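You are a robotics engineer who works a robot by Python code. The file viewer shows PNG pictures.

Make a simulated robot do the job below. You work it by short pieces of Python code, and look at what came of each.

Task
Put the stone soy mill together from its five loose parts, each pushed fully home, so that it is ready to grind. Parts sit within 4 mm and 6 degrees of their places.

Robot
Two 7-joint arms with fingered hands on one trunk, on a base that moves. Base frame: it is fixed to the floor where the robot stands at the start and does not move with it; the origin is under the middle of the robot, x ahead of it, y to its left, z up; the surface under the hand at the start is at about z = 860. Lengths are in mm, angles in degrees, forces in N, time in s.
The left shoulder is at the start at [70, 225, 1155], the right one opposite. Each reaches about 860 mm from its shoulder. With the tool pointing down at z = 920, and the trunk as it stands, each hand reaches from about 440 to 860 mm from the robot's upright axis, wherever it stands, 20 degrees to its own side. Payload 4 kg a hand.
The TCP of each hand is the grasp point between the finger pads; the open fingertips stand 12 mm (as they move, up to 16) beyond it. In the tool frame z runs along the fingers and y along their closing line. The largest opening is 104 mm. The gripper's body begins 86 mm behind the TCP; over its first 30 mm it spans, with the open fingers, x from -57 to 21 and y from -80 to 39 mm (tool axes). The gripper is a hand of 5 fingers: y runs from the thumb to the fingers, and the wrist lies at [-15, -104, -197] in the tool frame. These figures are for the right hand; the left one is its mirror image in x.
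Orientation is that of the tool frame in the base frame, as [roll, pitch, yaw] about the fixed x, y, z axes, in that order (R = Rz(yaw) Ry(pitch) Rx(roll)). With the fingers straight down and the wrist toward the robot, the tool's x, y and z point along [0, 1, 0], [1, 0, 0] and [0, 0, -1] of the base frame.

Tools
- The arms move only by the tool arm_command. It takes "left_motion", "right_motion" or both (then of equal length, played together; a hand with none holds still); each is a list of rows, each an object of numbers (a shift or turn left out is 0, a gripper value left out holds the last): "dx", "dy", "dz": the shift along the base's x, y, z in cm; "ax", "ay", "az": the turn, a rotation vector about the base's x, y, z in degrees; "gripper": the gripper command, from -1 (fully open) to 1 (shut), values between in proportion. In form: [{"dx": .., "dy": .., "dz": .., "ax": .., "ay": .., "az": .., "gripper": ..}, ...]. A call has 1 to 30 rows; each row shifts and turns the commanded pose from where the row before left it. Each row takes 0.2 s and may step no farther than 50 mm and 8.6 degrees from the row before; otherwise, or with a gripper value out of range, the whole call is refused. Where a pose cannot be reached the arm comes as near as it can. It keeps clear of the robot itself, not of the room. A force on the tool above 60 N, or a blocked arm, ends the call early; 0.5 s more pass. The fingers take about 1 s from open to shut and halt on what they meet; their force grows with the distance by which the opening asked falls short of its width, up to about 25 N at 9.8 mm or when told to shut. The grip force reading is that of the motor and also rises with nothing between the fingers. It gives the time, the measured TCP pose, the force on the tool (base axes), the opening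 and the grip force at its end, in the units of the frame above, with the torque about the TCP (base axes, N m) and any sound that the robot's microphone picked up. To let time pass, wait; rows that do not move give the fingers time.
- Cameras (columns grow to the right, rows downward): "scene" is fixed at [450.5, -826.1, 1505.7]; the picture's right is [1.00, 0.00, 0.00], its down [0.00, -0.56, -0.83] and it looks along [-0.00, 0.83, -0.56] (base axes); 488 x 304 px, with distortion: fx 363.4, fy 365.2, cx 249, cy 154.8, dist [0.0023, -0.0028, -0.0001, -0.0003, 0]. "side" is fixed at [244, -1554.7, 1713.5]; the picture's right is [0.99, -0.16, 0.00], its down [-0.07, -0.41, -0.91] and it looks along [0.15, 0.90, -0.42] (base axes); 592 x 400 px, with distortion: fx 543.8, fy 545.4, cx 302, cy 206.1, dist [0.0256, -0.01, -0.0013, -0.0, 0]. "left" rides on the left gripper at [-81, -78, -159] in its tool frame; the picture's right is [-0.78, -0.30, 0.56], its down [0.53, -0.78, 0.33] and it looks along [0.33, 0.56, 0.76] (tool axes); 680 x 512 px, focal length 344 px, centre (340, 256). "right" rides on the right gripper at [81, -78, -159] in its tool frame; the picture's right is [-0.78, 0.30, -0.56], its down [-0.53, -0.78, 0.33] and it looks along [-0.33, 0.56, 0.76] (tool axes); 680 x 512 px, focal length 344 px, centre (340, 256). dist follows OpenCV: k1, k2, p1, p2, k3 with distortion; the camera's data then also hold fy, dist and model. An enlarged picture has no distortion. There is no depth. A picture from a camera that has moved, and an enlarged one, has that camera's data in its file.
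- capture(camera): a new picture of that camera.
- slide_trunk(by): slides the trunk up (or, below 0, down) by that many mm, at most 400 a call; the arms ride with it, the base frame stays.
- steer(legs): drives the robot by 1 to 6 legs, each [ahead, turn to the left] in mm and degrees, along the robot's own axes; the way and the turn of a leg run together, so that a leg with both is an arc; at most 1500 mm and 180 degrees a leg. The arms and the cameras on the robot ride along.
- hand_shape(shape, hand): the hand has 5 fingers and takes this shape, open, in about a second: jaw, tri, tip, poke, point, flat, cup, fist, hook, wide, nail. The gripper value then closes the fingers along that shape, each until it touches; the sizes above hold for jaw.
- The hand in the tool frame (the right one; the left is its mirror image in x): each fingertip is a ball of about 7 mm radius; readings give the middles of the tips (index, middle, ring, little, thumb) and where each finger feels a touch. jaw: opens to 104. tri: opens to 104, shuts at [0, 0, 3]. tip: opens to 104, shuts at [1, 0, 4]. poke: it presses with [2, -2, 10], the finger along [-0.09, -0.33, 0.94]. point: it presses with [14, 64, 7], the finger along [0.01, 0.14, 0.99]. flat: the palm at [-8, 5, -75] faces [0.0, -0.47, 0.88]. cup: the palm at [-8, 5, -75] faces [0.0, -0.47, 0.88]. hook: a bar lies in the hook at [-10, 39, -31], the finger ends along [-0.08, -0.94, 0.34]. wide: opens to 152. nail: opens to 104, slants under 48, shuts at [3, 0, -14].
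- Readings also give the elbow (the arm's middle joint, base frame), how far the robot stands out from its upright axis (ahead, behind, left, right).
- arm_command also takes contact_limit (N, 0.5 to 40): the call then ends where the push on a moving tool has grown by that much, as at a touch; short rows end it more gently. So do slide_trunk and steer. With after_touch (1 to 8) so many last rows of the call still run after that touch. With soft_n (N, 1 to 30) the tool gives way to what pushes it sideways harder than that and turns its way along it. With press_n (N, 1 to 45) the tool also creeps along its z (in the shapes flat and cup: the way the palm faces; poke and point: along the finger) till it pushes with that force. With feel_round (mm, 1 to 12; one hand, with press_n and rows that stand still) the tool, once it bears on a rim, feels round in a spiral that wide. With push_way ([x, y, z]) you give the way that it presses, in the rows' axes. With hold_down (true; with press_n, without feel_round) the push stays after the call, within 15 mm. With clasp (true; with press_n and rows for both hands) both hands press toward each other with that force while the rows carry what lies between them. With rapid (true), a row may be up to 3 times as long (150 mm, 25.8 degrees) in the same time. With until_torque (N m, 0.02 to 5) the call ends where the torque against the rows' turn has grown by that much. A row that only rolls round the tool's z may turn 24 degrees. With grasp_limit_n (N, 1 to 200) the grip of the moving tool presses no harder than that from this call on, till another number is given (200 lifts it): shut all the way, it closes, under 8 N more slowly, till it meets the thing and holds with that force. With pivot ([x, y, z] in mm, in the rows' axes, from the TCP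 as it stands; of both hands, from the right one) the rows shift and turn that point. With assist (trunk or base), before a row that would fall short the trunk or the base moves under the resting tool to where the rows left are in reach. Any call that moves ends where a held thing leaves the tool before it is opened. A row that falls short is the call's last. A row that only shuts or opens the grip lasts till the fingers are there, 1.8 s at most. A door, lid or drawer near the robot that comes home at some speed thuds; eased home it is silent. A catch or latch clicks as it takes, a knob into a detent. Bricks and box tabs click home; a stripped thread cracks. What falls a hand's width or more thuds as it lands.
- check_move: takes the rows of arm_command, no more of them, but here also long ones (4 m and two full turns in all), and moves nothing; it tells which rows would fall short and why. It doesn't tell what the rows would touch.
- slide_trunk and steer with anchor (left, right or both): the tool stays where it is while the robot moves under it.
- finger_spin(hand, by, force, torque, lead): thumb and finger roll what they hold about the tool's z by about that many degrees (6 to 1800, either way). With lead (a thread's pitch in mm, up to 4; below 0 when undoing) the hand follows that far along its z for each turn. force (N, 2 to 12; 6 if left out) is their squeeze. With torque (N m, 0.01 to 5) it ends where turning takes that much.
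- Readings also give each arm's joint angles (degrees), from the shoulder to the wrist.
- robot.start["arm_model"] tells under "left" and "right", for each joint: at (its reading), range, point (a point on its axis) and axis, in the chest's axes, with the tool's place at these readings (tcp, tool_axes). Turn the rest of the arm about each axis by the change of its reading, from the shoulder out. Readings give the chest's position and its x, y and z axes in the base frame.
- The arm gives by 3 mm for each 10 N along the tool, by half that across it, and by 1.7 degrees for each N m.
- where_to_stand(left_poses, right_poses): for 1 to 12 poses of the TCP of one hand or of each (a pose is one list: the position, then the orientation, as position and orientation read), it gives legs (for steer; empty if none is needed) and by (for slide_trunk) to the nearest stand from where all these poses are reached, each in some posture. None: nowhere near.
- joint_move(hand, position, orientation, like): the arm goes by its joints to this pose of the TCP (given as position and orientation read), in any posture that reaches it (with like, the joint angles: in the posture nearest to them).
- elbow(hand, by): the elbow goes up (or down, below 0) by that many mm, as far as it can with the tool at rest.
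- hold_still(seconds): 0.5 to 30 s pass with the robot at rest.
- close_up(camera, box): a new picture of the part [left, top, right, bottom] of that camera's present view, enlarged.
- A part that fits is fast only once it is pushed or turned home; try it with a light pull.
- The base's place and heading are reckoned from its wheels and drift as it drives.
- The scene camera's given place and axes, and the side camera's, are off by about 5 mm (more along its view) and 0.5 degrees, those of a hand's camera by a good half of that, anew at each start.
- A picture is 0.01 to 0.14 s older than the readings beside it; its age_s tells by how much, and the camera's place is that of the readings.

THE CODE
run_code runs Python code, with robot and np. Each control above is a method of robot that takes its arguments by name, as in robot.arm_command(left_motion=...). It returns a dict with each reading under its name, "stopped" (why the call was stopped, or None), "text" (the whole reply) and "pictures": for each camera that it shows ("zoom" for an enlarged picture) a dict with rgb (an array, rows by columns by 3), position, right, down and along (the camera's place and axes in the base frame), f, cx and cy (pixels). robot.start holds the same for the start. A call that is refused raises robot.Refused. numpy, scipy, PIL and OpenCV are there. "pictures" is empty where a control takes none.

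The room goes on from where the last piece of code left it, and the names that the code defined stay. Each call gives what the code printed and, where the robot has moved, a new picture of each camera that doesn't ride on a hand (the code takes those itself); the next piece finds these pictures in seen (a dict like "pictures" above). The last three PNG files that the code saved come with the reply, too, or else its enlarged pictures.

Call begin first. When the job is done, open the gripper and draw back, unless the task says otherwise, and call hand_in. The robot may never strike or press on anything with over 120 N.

Request:
begin()

```text
The code runs in /workdir/runs/start0.
time_s: 0.0
left_position: [635.2, 10.5, 1253.8]
left_orientation: [-180.0, 0.0, 90.0]
left_contact_force: [-0.5, 0.9, -0.2]
left_ft_torque: [0.0, 0.01, 0.02]
left_finger_gap: 103.9
left_finger_force: 0.2
left_shape: jaw
left_fingertips: [[-6.1, 58.5, 2.9], [10.9, 58.9, 3.9], [27.4, 59.8, -0.6], [42.8, 56.8, -19.2], [0.1, -59.0, 2.6]]
left_joint angles: [96.1, -10.7, -23.0, 56.5, 15.7, -114.3, 27.6]
left_elbow: [389.8, 155.5, 1207.3]
right_position: [465.7, -378.1, 1253.8]
right_orientation: [180.0, 0.0, 90.0]
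right_contact_force: [0.2, -0.4, -0.4]
right_ft_torque: [-0.01, 0.0, 0.0]
right_finger_gap: 103.6
right_finger_force: 0.1
right_shape: jaw
right_fingertips: [[5.7, 58.8, 3.1], [-10.7, 59.1, 4.4], [-28.7, 59.1, -0.3], [-42.7, 56.5, -19.7], [0.6, -58.7, 1.9]]
right_joint angles: [98.3, 61.9, -40.2, 98.3, 79.5, -115.2, 28.3]
right_elbow: [234.0, -510.1, 1195.1]
trunk travel left (down, up): [-650.0, 290.0]
robot x, y, heading: [-0.9, -1.3, 0.2]
stands out: [711.0, 270.0, 308.0, 587.0]
chest position: [0.1, -0.5, 1154.4]
chest axes: [[1.0, 0.0, -0.0002], [0.0, 1.0, 0.0002], [0.0002, -0.0002, 1.0]]
at 0 s; pictures: scene, side
```

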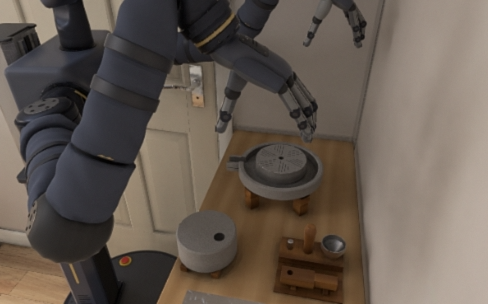

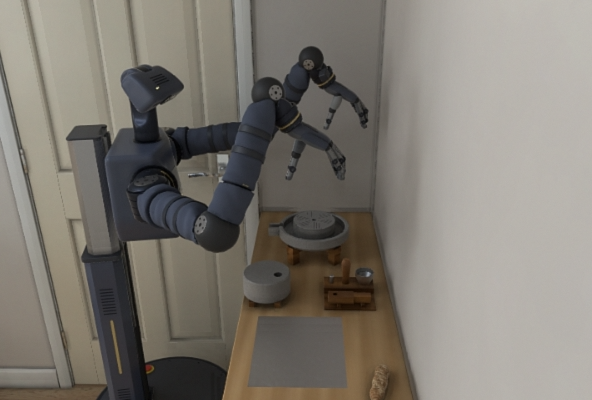

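```python
from PIL import Image
import numpy as np, json
def save(p,name,scale=1):
    im=Image.fromarray(np.asarray(p['rgb']).astype(np.uint8))
    if scale!=1: im=im.resize((int(im.width*scale),int(im.height*scale)),Image.LANCZOS)
    im.save(name)
print(robot.start.keys())
r=robot.close_up(camera='scene',box=[160,190,370,304])
print(r['text']); z1=r['pictures']['zoom']; save(z1,'z1.png')
r=robot.capture(camera='right'); pr=r['pictures']['right']; save(pr,'r.png'); print(r['text'])
r=robot.capture(camera='left'); pl=r['pictures']['left']; save(pl,'l.png')
print({k:v for k,v in pr.items() if k!='rgb'})
print(robot.start['arm_model'])
```

```text
dict_keys(['stopped', 'text', 'time_s', 'left_position', 'left_orientation', 'left_contact_force', 'left_ft_torque', 'left_finger_gap', 'left_finger_force', 'left_shape', 'left_fingertips', 'left_joint angles', 'left_elbow', 'right_position', 'right_orientation', 'right_contact_force', 'right_ft_torque', 'right_finger_gap', 'right_finger_force', 'right_shape', 'right_fingertips', 'right_joint angles', 'right_elbow', 'trunk travel left (down, up)', 'robot x, y, heading', 'stands out', 'chest position', 'chest axes', 'pictures', 'arm_model'])
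2.32 times; it has an f, cx and cy of its own
taken
{'position': array([ 386.7, -298.4, 1415.6]), 'right': array([ 0.2973, -0.7761,  0.5561]), 'down': array([-0.7765, -0.5355, -0.3322]), 'along': array([ 0.5557, -0.333 , -0.7618]), 'f': 343.6, 'cx': 340.0, 'cy': 256.0, 'age_s': 0.107}
{'left': {'at': [96.06, -10.7, -22.97, 56.52, 15.73, -114.34, 27.64], 'range': [[-66.0, 170.0], [-23.0, 147.0], [-147.0, 147.0], [2.0, 144.0], [-164.0, 164.0], [-115.0, 115.0], [-172.0, 172.0]], 'point': [[69.8, 155.2, 0.1], [69.8, 225.2, 0.0], [166.5, 206.8, 10.3], [388.8, 156.3, 52.5], [446.4, 115.6, 125.0], [530.3, 26.6, 296.8], [563.3, 26.6, 252.8]], 'axis': [[0.0, -1.0, 0.0002], [-0.1058, 0.0002, 0.9944], [-0.9771, 0.1856, -0.104], [-0.1287, -0.9048, -0.406], [-0.3977, 0.4221, -0.8146], [-0.3701, -0.8863, -0.2786], [-0.6011, -0.0002, 0.7992]], 'slides': [False, False, False, False, False, False, False], 'tcp': [634.5, 11.6, 99.4], 'tool_axes': [[-0.0007, 1.0, -0.0003], [1.0, 0.0007, -0.0009], [-0.0009, -0.0003, -1.0]]}, 'right': {'at': [98.29, 61.87, -40.2, 98.34, 79.45, -115.17, 28.27], 'range': [[-66.0, 170.0], [-23.0, 147.0], [-147.0, 147.0], [2.0, 144.0], [-164.0, 164.0], [-115.0, 115.0], [-172.0, 172.0]], 'point': [[69.8, -154.8, 0.1], [69.8, -224.8, 0.1], [116.0, -312.1, 6.9], [232.8, -509.7, 39.4], [281.1, -483.7, 124.4], [361.3, -393.2, 297.1], [394.4, -393.2, 253.2]], 'axis': [[0.0, -1.0, 0.0002], [0.1444, -0.0002, -0.9895], [0.4666, -0.8819, 0.0683], [-0.7597, -0.36, 0.5416], [0.3805, 0.4293, 0.8191], [0.3794, -0.8802, 0.2851], [0.6015, 0.0006, -0.7989]], 'slides': [False, False, False, False, False, False, False], 'tcp': [465.6, -378.1, 99.8], 'tool_axes': [[-0.0012, 1.0, -0.0002], [1.0, 0.0012, -0.0004], [-0.0004, -0.0002, -1.0]]}}
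at 0 s; pictures: z1.png, r.png, l.png
```

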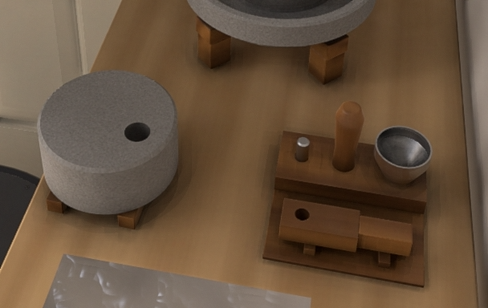

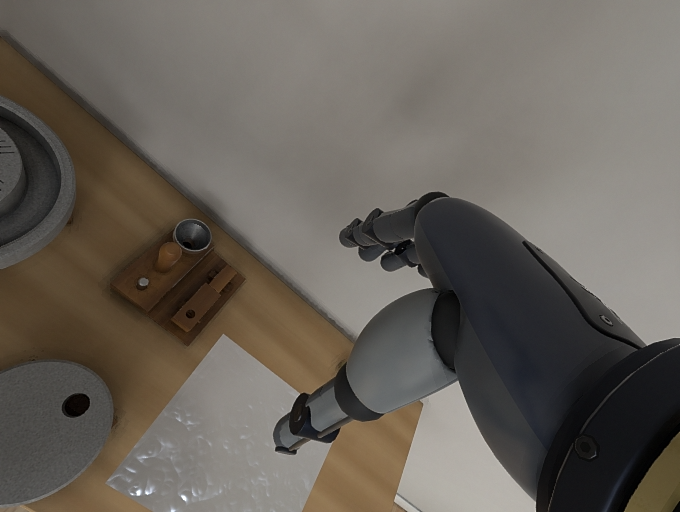

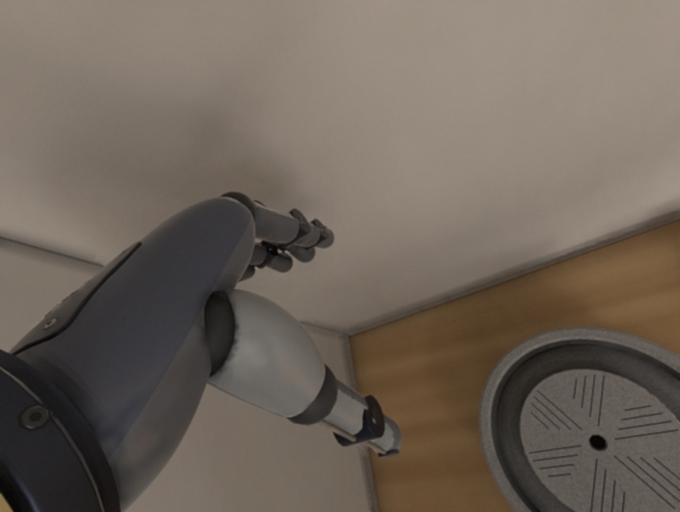

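```python
def cu(cam,box,name,scale=1):
    r=robot.close_up(camera=cam,box=box); p=r['pictures']['zoom']; save(p,name,scale); return p
za=cu('right',[100,205,270,350],'a.png',1.5)
zb=cu('scene',[265,215,360,304],'b.png',2)
zc=cu('side',[230,200,390,320],'c.png',2)
for z in (za,zb,zc): print({k:v for k,v in z.items() if k!='rgb'}, z['rgb'].shape)
```

```text
{'position': array([ 386.7, -298.4, 1415.6]), 'right': array([ 0.2973, -0.7761,  0.5561]), 'down': array([-0.7765, -0.5355, -0.3322]), 'along': array([ 0.5557, -0.333 , -0.7618]), 'f': 1213.1, 'cx': 887.3, 'cy': 180.1, 'age_s': 0.107} (512, 680, 3)
{'position': array([ 450.5, -826.1, 1505.7]), 'right': array([1.    , 0.0029, 0.    ]), 'down': array([ 0.0016, -0.5598, -0.8286]), 'along': array([-0.0024,  0.8286, -0.5598]), 'f': 1264.9, 'cx': 22.9, 'cy': -208.7, 'age_s': 0.111} (308, 488, 3)
{'position': array([  244. , -1554.7,  1713.5]), 'right': array([ 0.9869, -0.1612,  0.    ]), 'down': array([-0.067 , -0.4102, -0.9095]), 'along': array([ 0.1466,  0.8976, -0.4157]), 'f': 1813.9, 'cx': 269.2, 'cy': 20.1, 'age_s': 0.104} (399, 592, 3)
at 0 s; pictures: a.png, b.png, c.png
```

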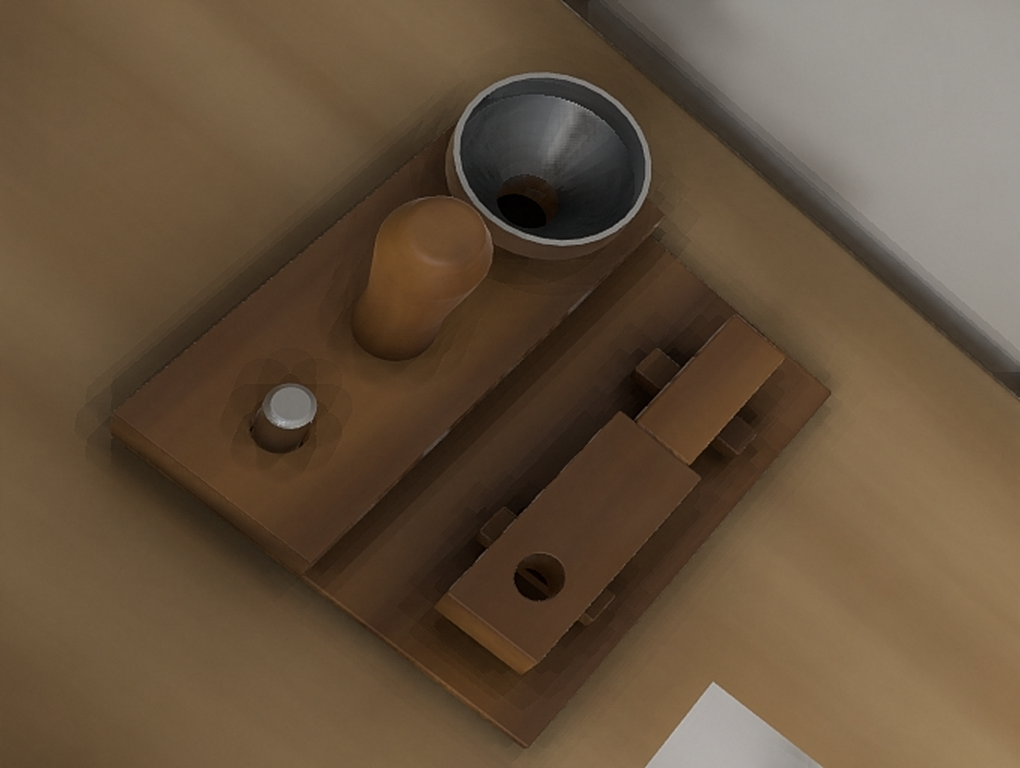

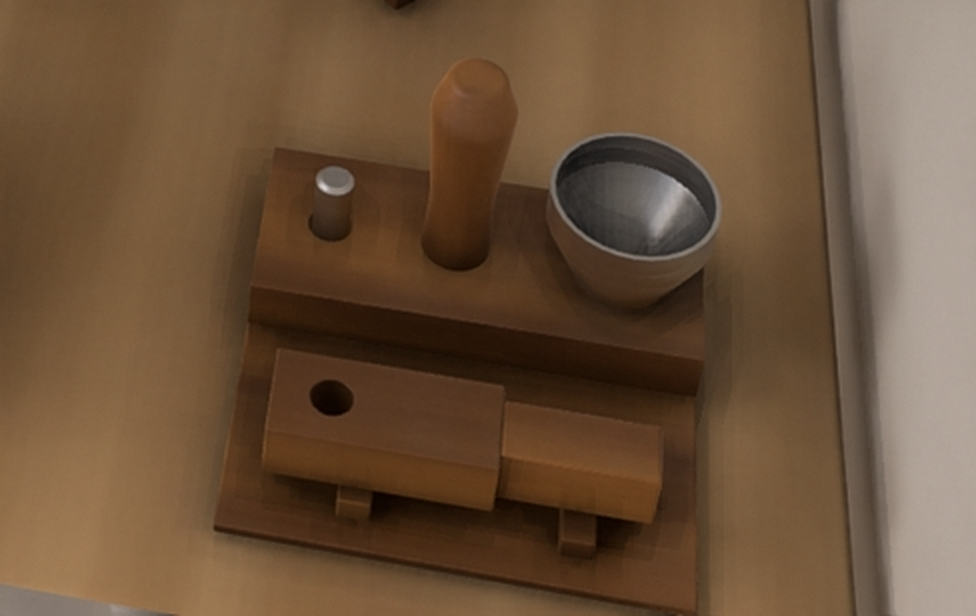

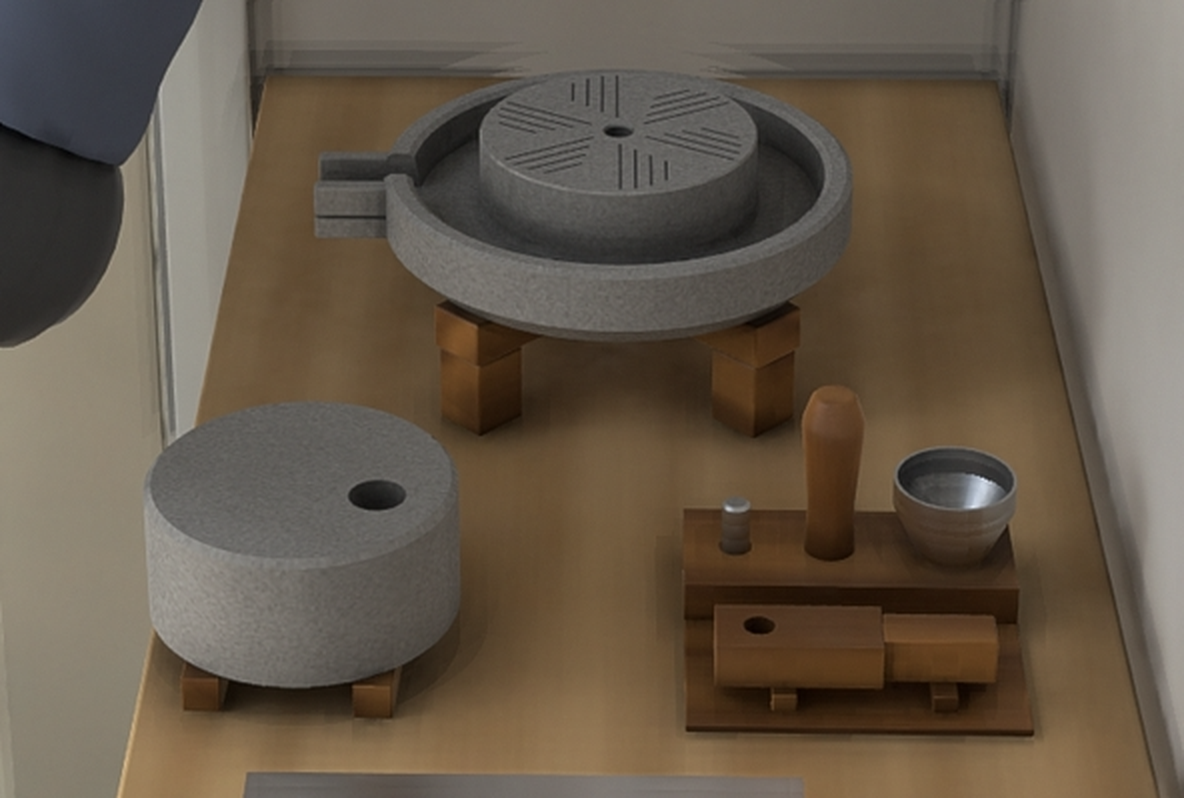

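```python
from scipy.spatial.transform import Rotation as Rot
import cv2
def ray(p,u,v,s=1):
    u=(u+0.5)/s-0.5 if s!=1 else u; v=(v+0.5)/s-0.5 if s!=1 else v
    d=np.array(p['along'])+np.array(p['right'])*(u-p['cx'])/p['f']+np.array(p['down'])*(v-p['cy'])/p.get('fy',p['f'])
    return np.array(p['position'],float),d/np.linalg.norm(d)
def onz(p,u,v,z,s=1):
    o,d=ray(p,u,v,s); return o+d*(z-o[2])/d[2]
def tri(*rs):
    A=np.zeros((3,3));b=np.zeros(3)
    for o,d in rs:
        M=np.eye(3)-np.outer(d,d);A+=M;b+=M@o
    x=np.linalg.solve(A,b)
    return x.round(1),[round(float(np.linalg.norm(np.cross(x-o,d))),1) for o,d in rs]
def proj(p,X,s=1):
    X=np.atleast_2d(X)-np.array(p['position'])
    z=X@np.array(p['along'])
    u=X@np.array(p['right'])/z*p['f']+p['cx']; v=X@np.array(p['down'])/z*p.get('fy',p['f'])+p['cy']
    return np.stack([(u+.5)*s-.5,(v+.5)*s-.5],1)
np.set_printoptions(suppress=True,precision=2,linewidth=150)
print('pin top',tri(ray(za,290,405,1.5),ray(zb,334,180,2),ray(zc,735,503,2)))
print('handle top',tri(ray(za,443,232,1.5),ray(zb,478,75,2),ray(zc,833,394,2)))
print('funnel top',tri(ray(za,552,159,1.5),ray(zb,634,196,2),ray(zc,955,478,2)))
print('arm hole',tri(ray(za,539,577,1.5),ray(zb,331,397,2),ray(zc,758,625,2)))
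print('arm c1',tri(ray(za,447,594,1.5),ray(zb,277,349,2),ray(zc,716,605,2)))
print('arm c2',tri(ray(za,535,657,1.5),ray(zb,266,432,2),ray(zc,715,647,2)))
print('arm c3',tri(ray(za,621,411,1.5),ray(zb,505,385,2),ray(zc,881,607,2)))
print('arm c4',tri(ray(za,701,476,1.5),ray(zb,499,470,2),ray(zc,883,649,2)))
print('ten c1',tri(ray(za,737,314,1.5),ray(zb,663,428,2),ray(zc,994,616,2)))
print('ten c2',tri(ray(za,785,358,1.5),ray(zb,660,485,2),ray(zc,998,648,2)))
print('rack corner',tri(ray(za,527,745,1.5),ray(zb,215,527,2),ray(zc,687,730,2)))
print('rack top corner',tri(ray(za,113,412,1.5),ray(zb,275,149,2),ray(zc,684,510,2)))
print('feed',tri(ray(pr,76,405),ray(z1,137,131),ray(zc,377,494,2)))
print('bed hole',tri(ray(pl,598,442),ray(zc,618,131,2),ray(robot.start['pictures']['scene'],281,158)))
print({k:v for k,v in robot.start['pictures']['scene'].items() if k!='rgb'})
```

```text
pin top (array([ 540.4, -264.3,  894.9]), [1.1, 1.3, 1.7])
handle top (array([ 579.7, -272. ,  949.2]), [1.1, 1.5, 2.1])
funnel top (array([ 631.4, -281.7,  908.4]), [1.5, 0.3, 1.5])
arm hole (array([ 533.6, -340.5,  884.7]), [1.2, 1.6, 1.8])
arm c1 (array([ 519.1, -322.7,  884.1]), [0.8, 1.7, 1.5])
arm c2 (array([ 514. , -351. ,  882.8]), [1.8, 1.2, 1.8])
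arm c3 (array([ 586.1, -335.7,  884.5]), [1.3, 1.4, 1.7])
arm c4 (array([ 580.2, -364.8,  884.1]), [2.0, 1.1, 2.0])
ten c1 (array([ 630.5, -349.7,  884.3]), [1.8, 0.7, 1.7])
ten c2 (array([ 626.6, -368.9,  882.5]), [2.1, 1.5, 2.0])
rack corner (array([ 499.4, -364.1,  854.1]), [1.4, 2.3, 2.0])
rack top corner (array([ 525.1, -229.9,  872. ]), [0.7, 1.7, 1.5])
feed (array([ 384.1, -286. ,  929.4]), [1.4, 3.2, 2.3])
bed hole (array([528.1, -56.7, 973.2]), [0.7, 3.1, 3.6])
{'position': array([ 450.5, -826.1, 1505.7]), 'right': array([1., 0., 0.]), 'down': array([ 0.  , -0.56, -0.83]), 'along': array([-0.  ,  0.83, -0.56]), 'f': 363.4, 'cx': 249.0, 'cy': 154.8, 'fy': 365.2, 'dist': array([ 0., -0., -0., -0.,  0.]), 'model': 'radial', 'age_s': 0.111}
at 0 s; pictures: none, as the robot has not moved
```

```python
ps=robot.start['pictures']['scene']; pd=robot.start['pictures']['side']
for uv in [(997,80),(1060,310),(1170,780),(267,75),(200,410),(120,790)]:
    print(uv,onz(zc,*uv,850,2))
print('stone top L/R',onz(zc,146,483,929,2),onz(zc,459,478,929,2),onz(zc,303,402,929,2),onz(zc,303,560,929,2))
print('stone L/R',onz(z1,39,125,929),onz(z1,177,118,929),onz(z1,110,70,929),onz(z1,105,172,929))
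print('bed L/R',onz(zc,481,131,973,2),onz(zc,758,131,973,2))
print('batten',tri(ray(zc,183,708,2),ray(z1,47,211)), tri(ray(zc,390,716,2),ray(z1,136,228)))
print('leg',tri(ray(zc,480,435,2),ray(z1,208,70)), tri(ray(zc,755,435,2),ray(z1,326,85)))

def Rm(o): return Rot.from_euler('xyz',o,degrees=True).as_matrix()
def eul(R): return Rot.from_matrix(R).as_euler('xyz',degrees=True)
S={}
def upd(r):
    for k,v in r.items():
        if k not in('pictures',): S[k]=v
    return r
upd(robot.start)
def pose(h): return np.array(S[h+'_position'],float),Rm(S[h+'_orientation'])
def show(h='right'):
    print(h,'t',S['time_s'],'pos',S[h+'_position'],'ori',S[h+'_orientation'],'F',S[h+'_contact_force'],'T',S[h+'_ft_torque'],'gap',S[h+'_finger_gap'],'gf',S[h+'_finger_force'],'stop',S['stopped'])
def rows_to(p0,R0,p1,R1,step=40,astep=7.5,n=None,g=None):
    dp=np.array(p1,float)-p0; rv=Rot.from_matrix(R1@R0.T).as_rotvec(degrees=True)
    if n is None: n=max(1,int(np.ceil(max(np.linalg.norm(dp)/step,np.linalg.norm(rv)/astep))))
    row=dict(dx=dp[0]/n/10,dy=dp[1]/n/10,dz=dp[2]/n/10,ax=rv[0]/n,ay=rv[1]/n,az=rv[2]/n)
    row={k:float(v) for k,v in row.items()}
    if g is not None: row['gripper']=float(g)
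    return [dict(row) for _ in range(n)]
def chk(h,p,R=None):
    p0,R0=pose(h); R=R0 if R is None else R
    rows=rows_to(p0,R0,p,R)
    if len(rows)>30: rows=rows_to(p0,R0,p,R,n=30)
    r=robot.check_move(**{h+'_motion':rows}); print(r['text']); return r
def goto(h,p,R=None,step=40,astep=7.5,g=None,quiet=False,**kw):
    p0,R0=pose(h); R=R0 if R is None else R
    rows=rows_to(p0,R0,p,R,step,astep,g=g)
    for i in range(0,len(rows),30):
        r=upd(robot.arm_command(**{h+'_motion':rows[i:i+30]},**kw))
        if r['stopped']: break
    if not quiet: show(h)
    return r
def rel(h,d,step=40,g=None,quiet=False,**kw):
    rows=rows_to(np.zeros(3),np.eye(3),np.array(d,float),np.eye(3),step,g=g)
    for i in range(0,len(rows),30):
        r=upd(robot.arm_command(**{h+'_motion':rows[i:i+30]},**kw))
        if r['stopped']: break
    if not quiet: show(h)
    return r
def Rz(a): return Rot.from_euler('z',a,degrees=True).as_matrix()
def Ry(a): return Rot.from_euler('y',a,degrees=True).as_matrix()
def Rx(a): return Rot.from_euler('x',a,degrees=True).as_matrix()
R0=Rm([180,0,90])
def cap(cam,name=None,scale=1):
    r=robot.capture(camera=cam); p=r['pictures'][cam]
    if name: save(p,name,scale)
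    return p
r=chk('right',[380,-340,1150],Rz(0)@R0)
print(r.keys())
```

```text
(997, 80) [792.87 216.32 850.  ]
(1060, 310) [750.41 -46.49 850.  ]
(1170, 780) [ 681.65 -425.53  850.  ]
(267, 75) [390.53 288.72 850.  ]
(200, 410) [324.84 -75.17 850.  ]
(120, 790) [ 270.9  -365.09  850.  ]
stone top L/R [ 291.   -265.97  929.  ] [ 418.4  -282.82  929.  ] [ 361.38 -210.89  929.  ] [ 348.67 -334.08  929.  ]
stone L/R [ 293.96 -274.46  929.  ] [ 421.17 -265.25  929.  ] [ 352.3  -200.11  929.  ] [ 360.61 -329.57  929.  ]
bed L/R [462.23 -51.26 973.  ] [589.53 -72.05 973.  ]
batten (array([ 298.7, -306.3,  845.9]), [1.3, 1.3]) (array([ 383.2, -321.7,  842.4]), [0.3, 0.3])
leg (array([ 451. , -110.3,  845.6]), [1.3, 1.3]) (array([ 580.2, -131.6,  844.7]), [1.9, 1.9])
every row is in reach
right fingertips at the last pose, as now bent (base frame): [[438.0, -334.0, 1148.0], [439.0, -351.0, 1147.0], [439.0, -368.0, 1151.0], [437.0, -383.0, 1170.0], [321.0, -341.0, 1149.0]]
dict_keys(['stopped', 'text', 'every row is in reach', 'right fingertips at the last pose, as now bent (base frame)', 'pictures'])
at 0 s; pictures: scene, side
```

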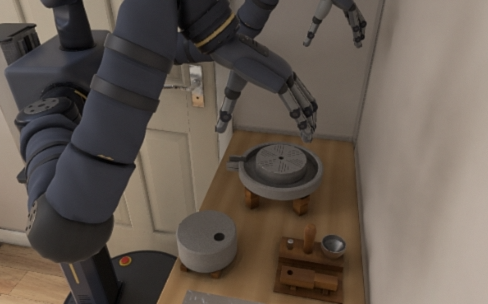

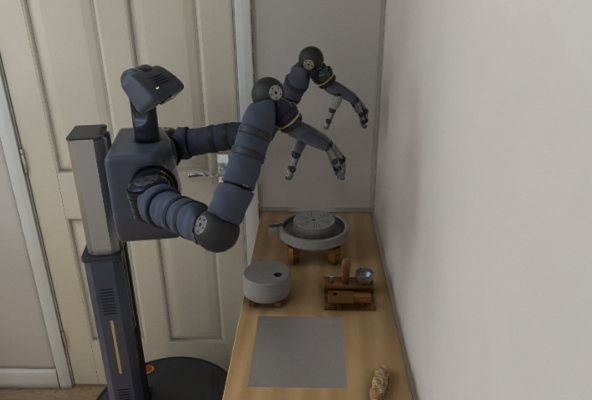

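```python
r=chk('left',[420,-20,1180],Rz(-90)@R0)
if 'every row is in reach' in r['text']:
    goto('left',[420,-20,1180],Rz(-90)@R0)
    pl1=cap('left','l.png',1.5)
    print(S['left_joint angles'])
```

```text
every row is in reach
left fingertips at the last pose, as now bent (base frame): [[414.0, -77.0, 1178.0], [431.0, -78.0, 1177.0], [448.0, -79.0, 1181.0], [463.0, -76.0, 1200.0], [420.0, 40.0, 1179.0]]
left t 1.5 pos [566.4, 2.1, 1229.4] ori [180.0, -0.3, 62.0] F [-0.6, 0.6, 0.6] T [-0.01, -0.04, -0.03] gap 103.6 gf 0.1 stop stopped in row 6 (left hand): the arm was blocked (forearm on something outside); the commanded pose is now the measured one
[90.9, 2.2, -33.7, 79.1, 49.4, -113.5, 24.1]
at 2 s; pictures: scene, side, l.png
```

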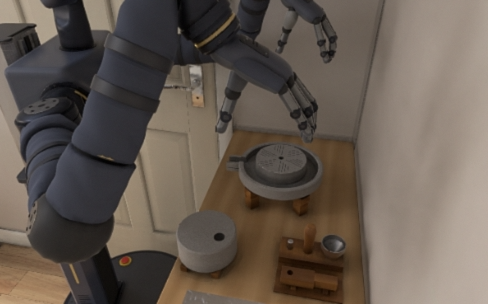

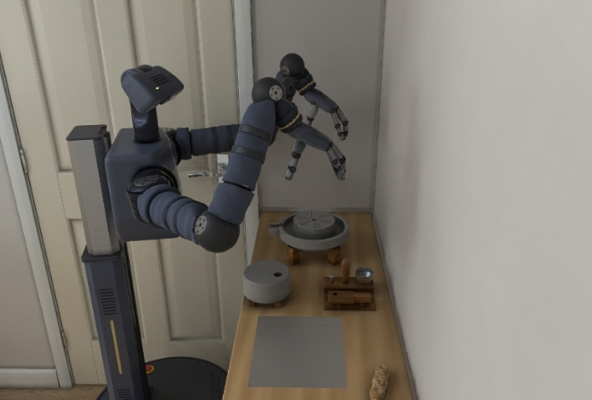

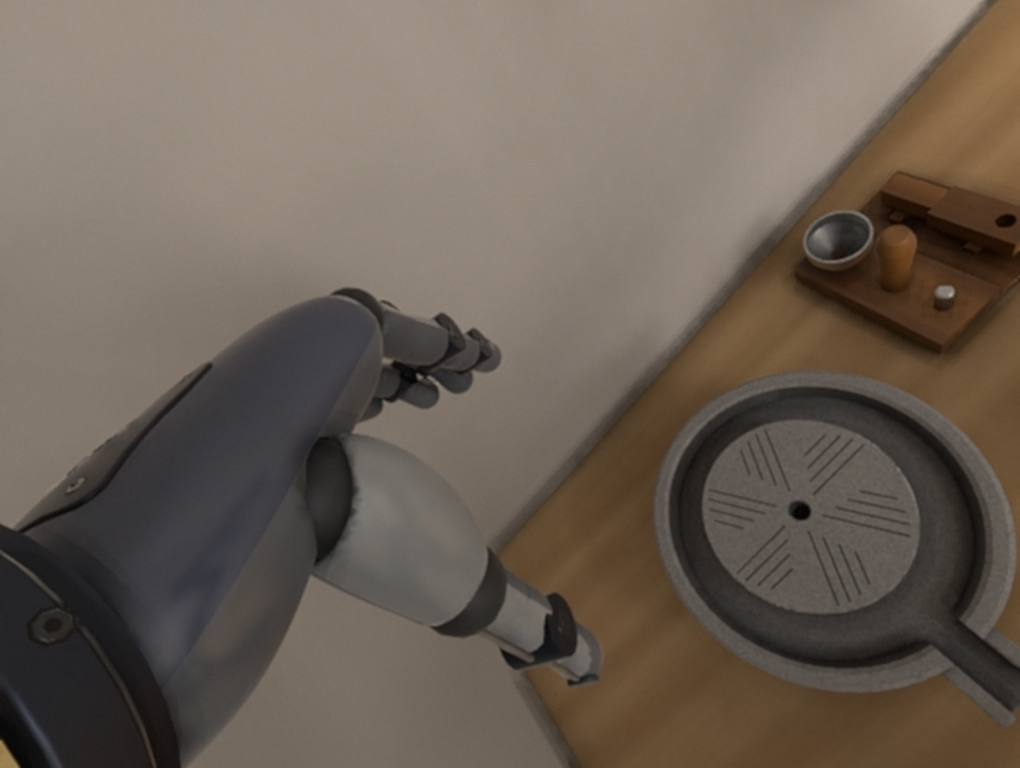

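```python
print(S['text'])
za2=cu('side',[140,100,300,220],'a.png',2)
zb2=cu('scene',[130,30,290,140],'b.png',2)
```

```text
time_s: 1.5
left_position: [566.4, 2.1, 1229.4]
left_orientation: [180.0, -0.3, 62.0]
left_contact_force: [-0.6, 0.6, 0.6]
left_ft_torque: [-0.01, -0.04, -0.03]
left_finger_gap: 103.6
left_finger_force: 0.1
left_shape: jaw
left_fingertips: [[-6.1, 58.5, 2.9], [10.9, 58.9, 3.9], [27.4, 59.8, -0.6], [42.8, 56.8, -19.2], [0.1, -59.0, 2.6]]
left_joint angles: [90.9, 2.2, -33.7, 79.1, 49.4, -113.5, 24.1]
left_elbow: [400.2, 225.6, 1176.4]
right_position: [466.0, -378.6, 1253.4]
right_orientation: [-179.9, 0.0, 90.0]
right_contact_force: [-0.7, 0.1, -0.5]
right_ft_torque: [0.0, 0.0, 0.04]
right_finger_gap: 103.6
right_finger_force: 0.1
right_shape: jaw
right_fingertips: [[5.7, 58.8, 3.1], [-10.7, 59.1, 4.4], [-28.7, 59.1, -0.3], [-42.7, 56.5, -19.7], [0.6, -58.7, 1.9]]
right_joint angles: [98.3, 61.8, -40.2, 98.3, 79.4, -115.2, 28.2]
right_elbow: [234.0, -510.1, 1195.1]
left joints allow a turn about the tool's z of: [80.0, -100.0]
the left forearm leant on something, up to 21 N
trunk travel left (down, up): [-650.0, 290.0]
robot x, y, heading: [-0.9, -1.3, 0.2]
stands out: [647.0, 270.0, 308.0, 587.0]
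chest position: [0.2, -0.6, 1154.1]
chest axes: [[1.0, 0.0, -0.0003], [0.0, 1.0, 0.0004], [0.0003, -0.0004, 1.0]]
stops so far: 1
stopped in row 6 (left hand): the arm was blocked (forearm on something outside); the commanded pose is now the measured one
at 2 s; pictures: a.png, b.png
```

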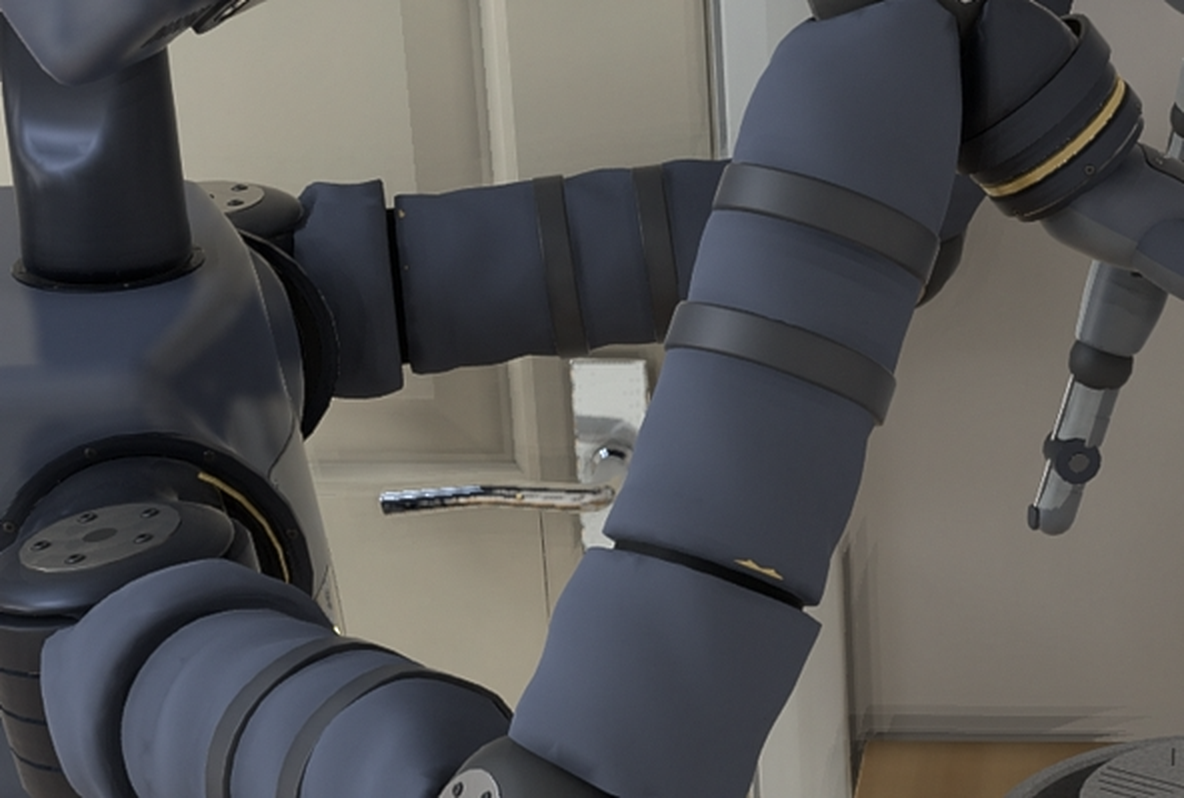

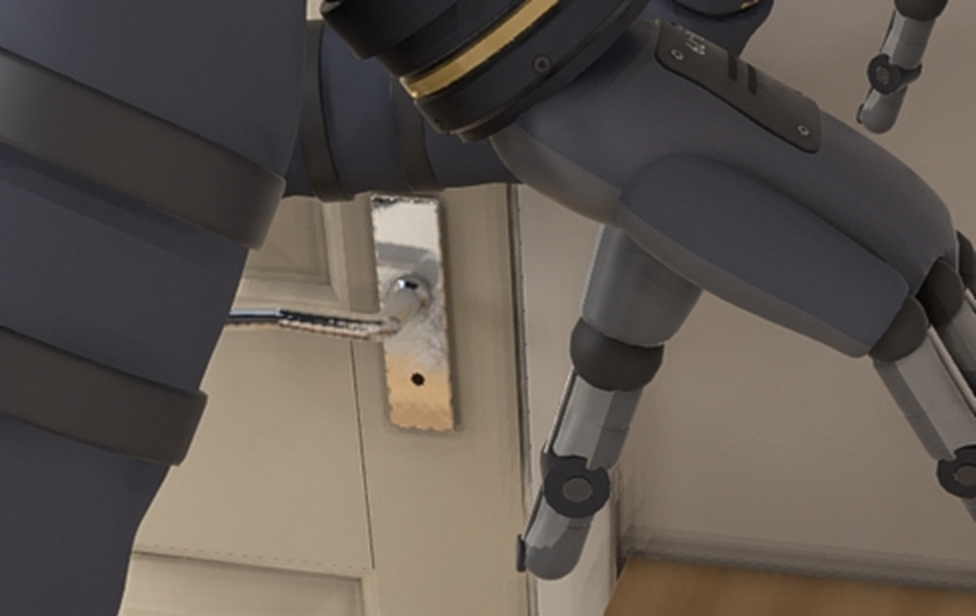

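```python
print('handle',tri(ray(za2,608,494,2),ray(zb2,392,325,2)), 'plate',tri(ray(za2,571,360,2),ray(zb2,372,196,2)))
goto('left',[625,5,1254],R0,step=20,astep=5)
print(S['left_elbow'],S['left_joint angles'])
r=upd(robot.steer(legs=[[-350,0]]))
print(r['text'])
```

```text
handle (array([255.3, 335.4, 992. ]), [3.9, 3.9]) plate (array([ 240.6,  390.6, 1052.4]), [4.5, 4.5])
left t 3.0 pos [576.1, -1.1, 1238.7] ori [-179.8, -0.1, 67.4] F [0.8, 0.6, 0.4] T [-0.03, 0.01, -0.02] gap 103.6 gf 0.0 stop stopped in row 3 (left hand): the arm was blocked; the commanded pose is now the measured one
[398.0, 225.6, 1192.8] [92.7, 2.1, -36.5, 76.2, 48.4, -112.4, 28.3]
time_s: 5.6
left_position: [240.9, 0.2, 1239.5]
left_orientation: [-179.8, -0.1, 66.8]
left_contact_force: [-0.2, 0.4, -0.5]
left_ft_torque: [0.02, 0.04, 0.02]
left_finger_gap: 103.6
left_finger_force: 0.0
left_shape: jaw
left_fingertips: [[-6.1, 58.5, 2.9], [10.9, 58.9, 3.9], [27.4, 59.8, -0.6], [42.8, 56.8, -19.2], [0.1, -59.0, 2.6]]
left_joint angles: [93.3, 1.9, -36.4, 75.5, 48.5, -112.5, 28.0]
left_elbow: [63.9, 225.8, 1191.1]
right_position: [126.7, -376.1, 1255.5]
right_orientation: [180.0, 0.0, 89.8]
right_contact_force: [-0.9, 0.4, 0.8]
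right_ft_torque: [0.0, -0.01, -0.01]
right_finger_gap: 103.6
right_finger_force: 0.1
right_shape: jaw
right_fingertips: [[5.7, 58.8, 3.1], [-10.7, 59.1, 4.4], [-28.7, 59.1, -0.3], [-42.7, 56.5, -19.7], [0.6, -58.7, 1.9]]
right_joint angles: [97.7, 62.2, -39.9, 98.7, 79.5, -115.0, 28.3]
right_elbow: [-107.4, -509.0, 1197.9]
the left forearm leant on something, up to 11 N
trunk travel left (down, up): [-653.0, 287.0]
robot x, y, heading: [-334.0, 4.3, -0.6]
stands out: [656.0, 270.0, 308.0, 588.0]
chest position: [-336.4, 5.7, 1157.4]
chest axes: [[1.0, -0.007, 0.0008], [0.007, 1.0, 0.0001], [-0.0008, -0.0001, 1.0]]
stops so far: 2
at 6 s; pictures: scene, side
```

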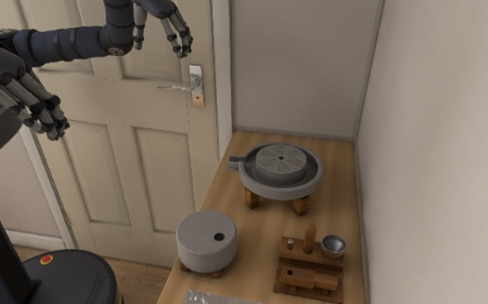

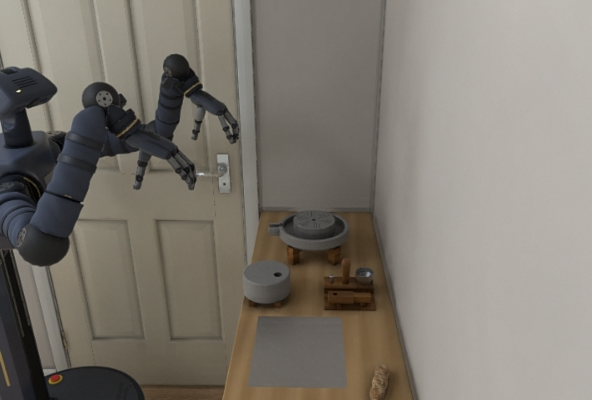

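```python
p=cap('right','r.png'); pl2=cap('left','l.png')
r=upd(robot.steer(legs=[[0,-28]])); print(r['stopped'],r['robot x, y, heading'])
p=cap('right','r2.png')
```

```text
None [-337.2, 2.1, -28.9]
at 8 s; pictures: scene, side, r.png, l.png, r2.png
```

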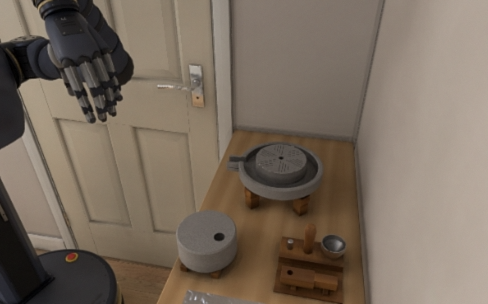

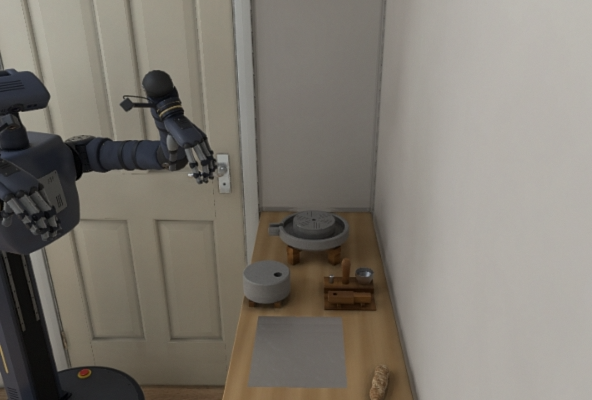

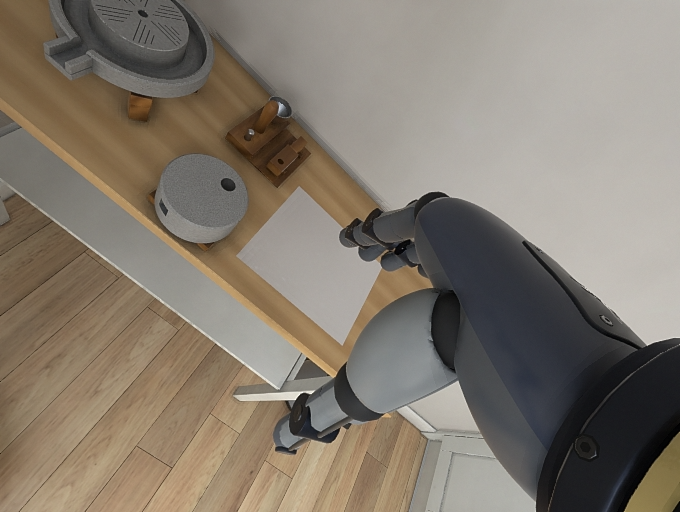

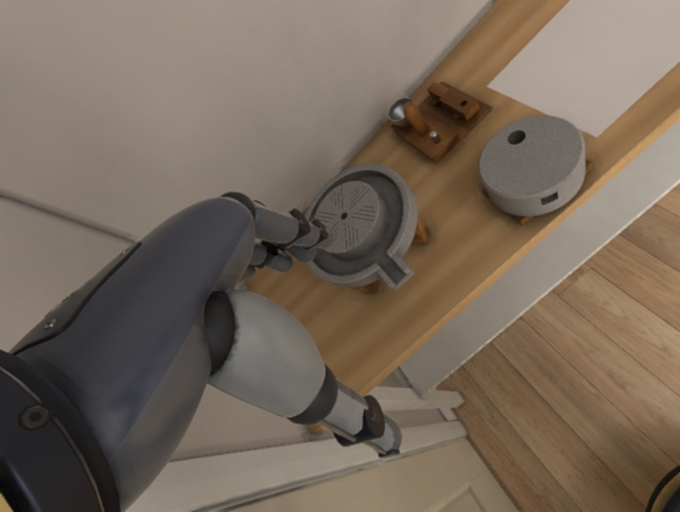

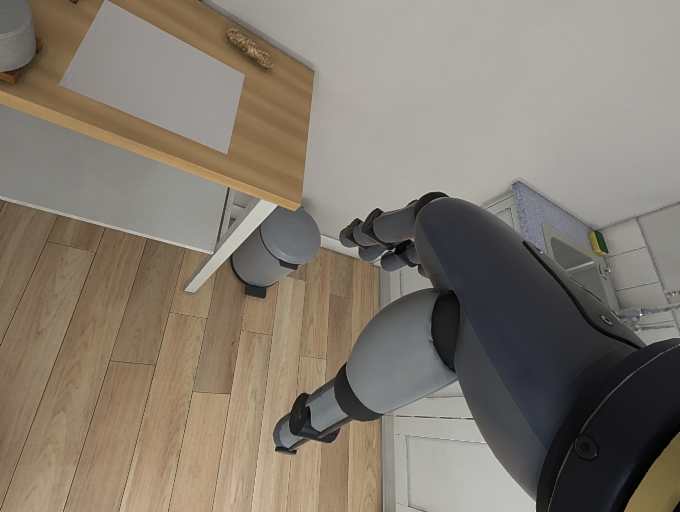

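```python
print(onz(p,385,300,0),onz(p,385,500,0),onz(p,185,290,0))
x,y,hd=S['robot x, y, heading']
tx,ty=-125,-320
d=np.hypot(tx-x,ty-y); a=np.degrees(np.arctan2(ty-y,tx-x))
print(d,a)
if onz(p,385,500,0)[1]<-1150:
    r=upd(robot.steer(legs=[[0,a-hd],[d,0],[0,15-a]])); print(r['text'])
    pr3=cap('right','r.png'); pl3=cap('left','l.png')
```

```text
[  226.02 -1758.77     0.  ] [ -686.82 -1566.87     0.  ] [ 243.81 -711.57    0.  ]
385.71654099869767 -56.623043561613095
time_s: 14.6
left_position: [426.8, -154.2, 1238.9]
left_orientation: [-179.7, -0.1, 83.5]
left_contact_force: [0.4, -0.8, -0.3]
left_ft_torque: [0.02, -0.03, 0.01]
left_finger_gap: 103.6
left_finger_force: 0.1
left_shape: jaw
left_fingertips: [[-6.1, 58.5, 2.9], [10.9, 58.9, 3.9], [27.4, 59.8, -0.6], [42.8, 56.8, -19.2], [0.1, -59.0, 2.6]]
left_joint angles: [93.3, 1.9, -36.3, 75.4, 48.4, -112.5, 28.0]
left_elbow: [191.0, 10.1, 1191.8]
right_position: [426.4, -548.8, 1255.5]
right_orientation: [-179.9, 0.0, 106.3]
right_contact_force: [0.2, -0.5, 0.2]
right_ft_torque: [0.02, 0.0, -0.01]
right_finger_gap: 103.6
right_finger_force: 0.0
right_shape: jaw
right_fingertips: [[5.7, 58.8, 3.1], [-10.7, 59.1, 4.4], [-28.7, 59.1, -0.3], [-42.7, 56.5, -19.7], [0.6, -58.7, 1.9]]
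right_joint angles: [97.6, 62.2, -39.8, 98.8, 79.4, -115.0, 28.3]
right_elbow: [233.5, -735.3, 1195.5]
trunk travel left (down, up): [-653.0, 287.0]
robot x, y, heading: [-129.4, -311.6, 15.7]
stands out: [657.0, 270.0, 308.0, 588.0]
chest position: [-127.2, -313.9, 1158.0]
chest axes: [[0.9604, 0.2786, 0.0], [-0.2786, 0.9604, 0.0006], [0.0002, -0.0005, 1.0]]
stops so far: 2
at 15 s; pictures: scene, side, r.png, l.png
```

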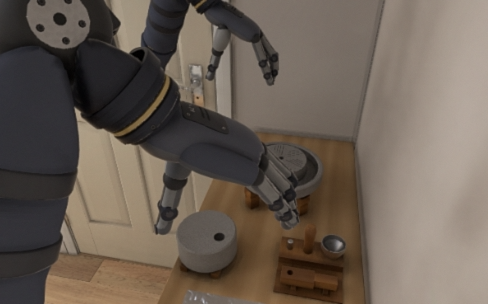

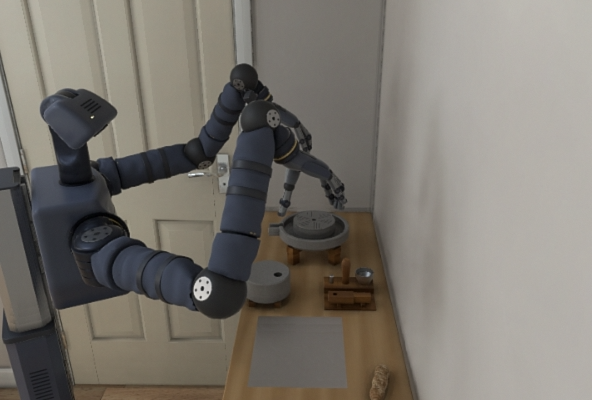

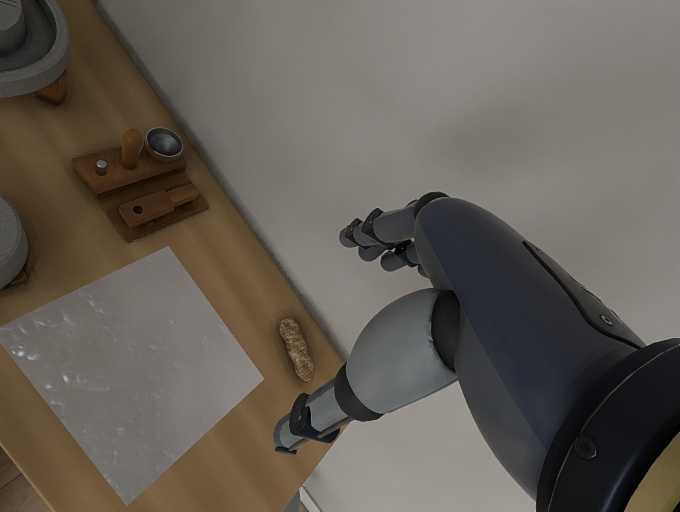

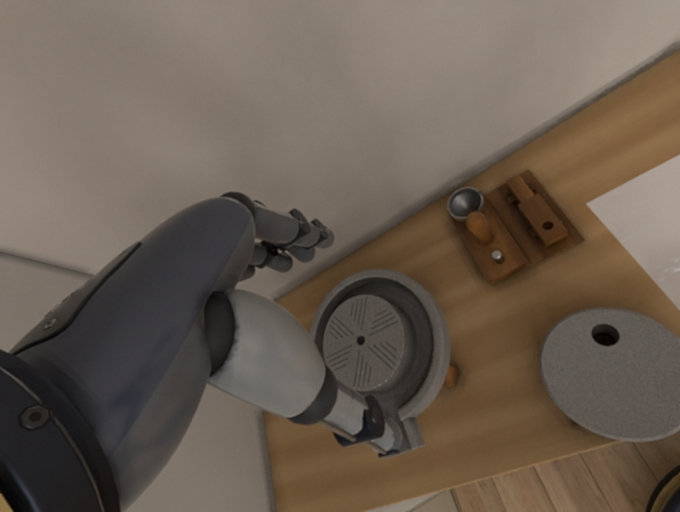

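```python
U=np.array([0.984,-0.178,0]);V=np.array([0.178,0.984,0]);Z=np.array([0,0,1.])
print(tri(ray(pr3,101,164),ray(pl3,497,255)), tri(ray(pr3,164,142),ray(pl3,465,202)), tri(ray(pr3,137,210),ray(pl3,547,226)))
for sh in ['tri','tip']:
    r=upd(robot.hand_shape(shape=sh,hand='right')); print(sh,r['right_fingertips'],r['right_finger_gap'])
    r=upd(robot.arm_command(right_motion=[{'gripper':0.5}])); print(sh,r['right_fingertips'],r['right_finger_gap'])
    cu('scene',[100,80,340,260],sh+'.png',2)
cu('side',[220,90,380,230],'a.png',2);
```

```text
(array([ 538.6, -256.8,  906.8]), [1.7, 1.7]) (array([ 628.1, -273.2,  923.3]), [2.6, 2.6]) (array([ 534.4, -331. ,  894. ]), [2.8, 2.8])
tri [[9.1, 57.9, 3.3], [-8.9, 58.9, 4.2], [-25.3, -5.6, -51.9], [-37.1, -8.5, -56.1], [0.6, -58.7, 1.9]] 102.0
tri [[9.1, 20.1, 3.4], [-8.7, 20.3, 3.4], [-25.4, -6.4, -54.7], [-36.0, -8.2, -61.1], [-0.4, -20.9, 3.8]] 26.0
tip [[0.1, 58.3, 2.0], [-9.3, -4.6, -42.9], [-25.4, -6.4, -54.7], [-36.0, -8.2, -61.1], [-0.3, -59.0, 2.2]] 98.5
tip [[1.2, 16.9, 3.2], [-9.1, -3.2, -46.8], [-25.0, -6.4, -56.4], [-35.2, -8.5, -62.3], [-1.0, -17.9, 2.9]] 24.8
at 20 s; pictures: scene, side, tri.png, tip.png, a.png
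```

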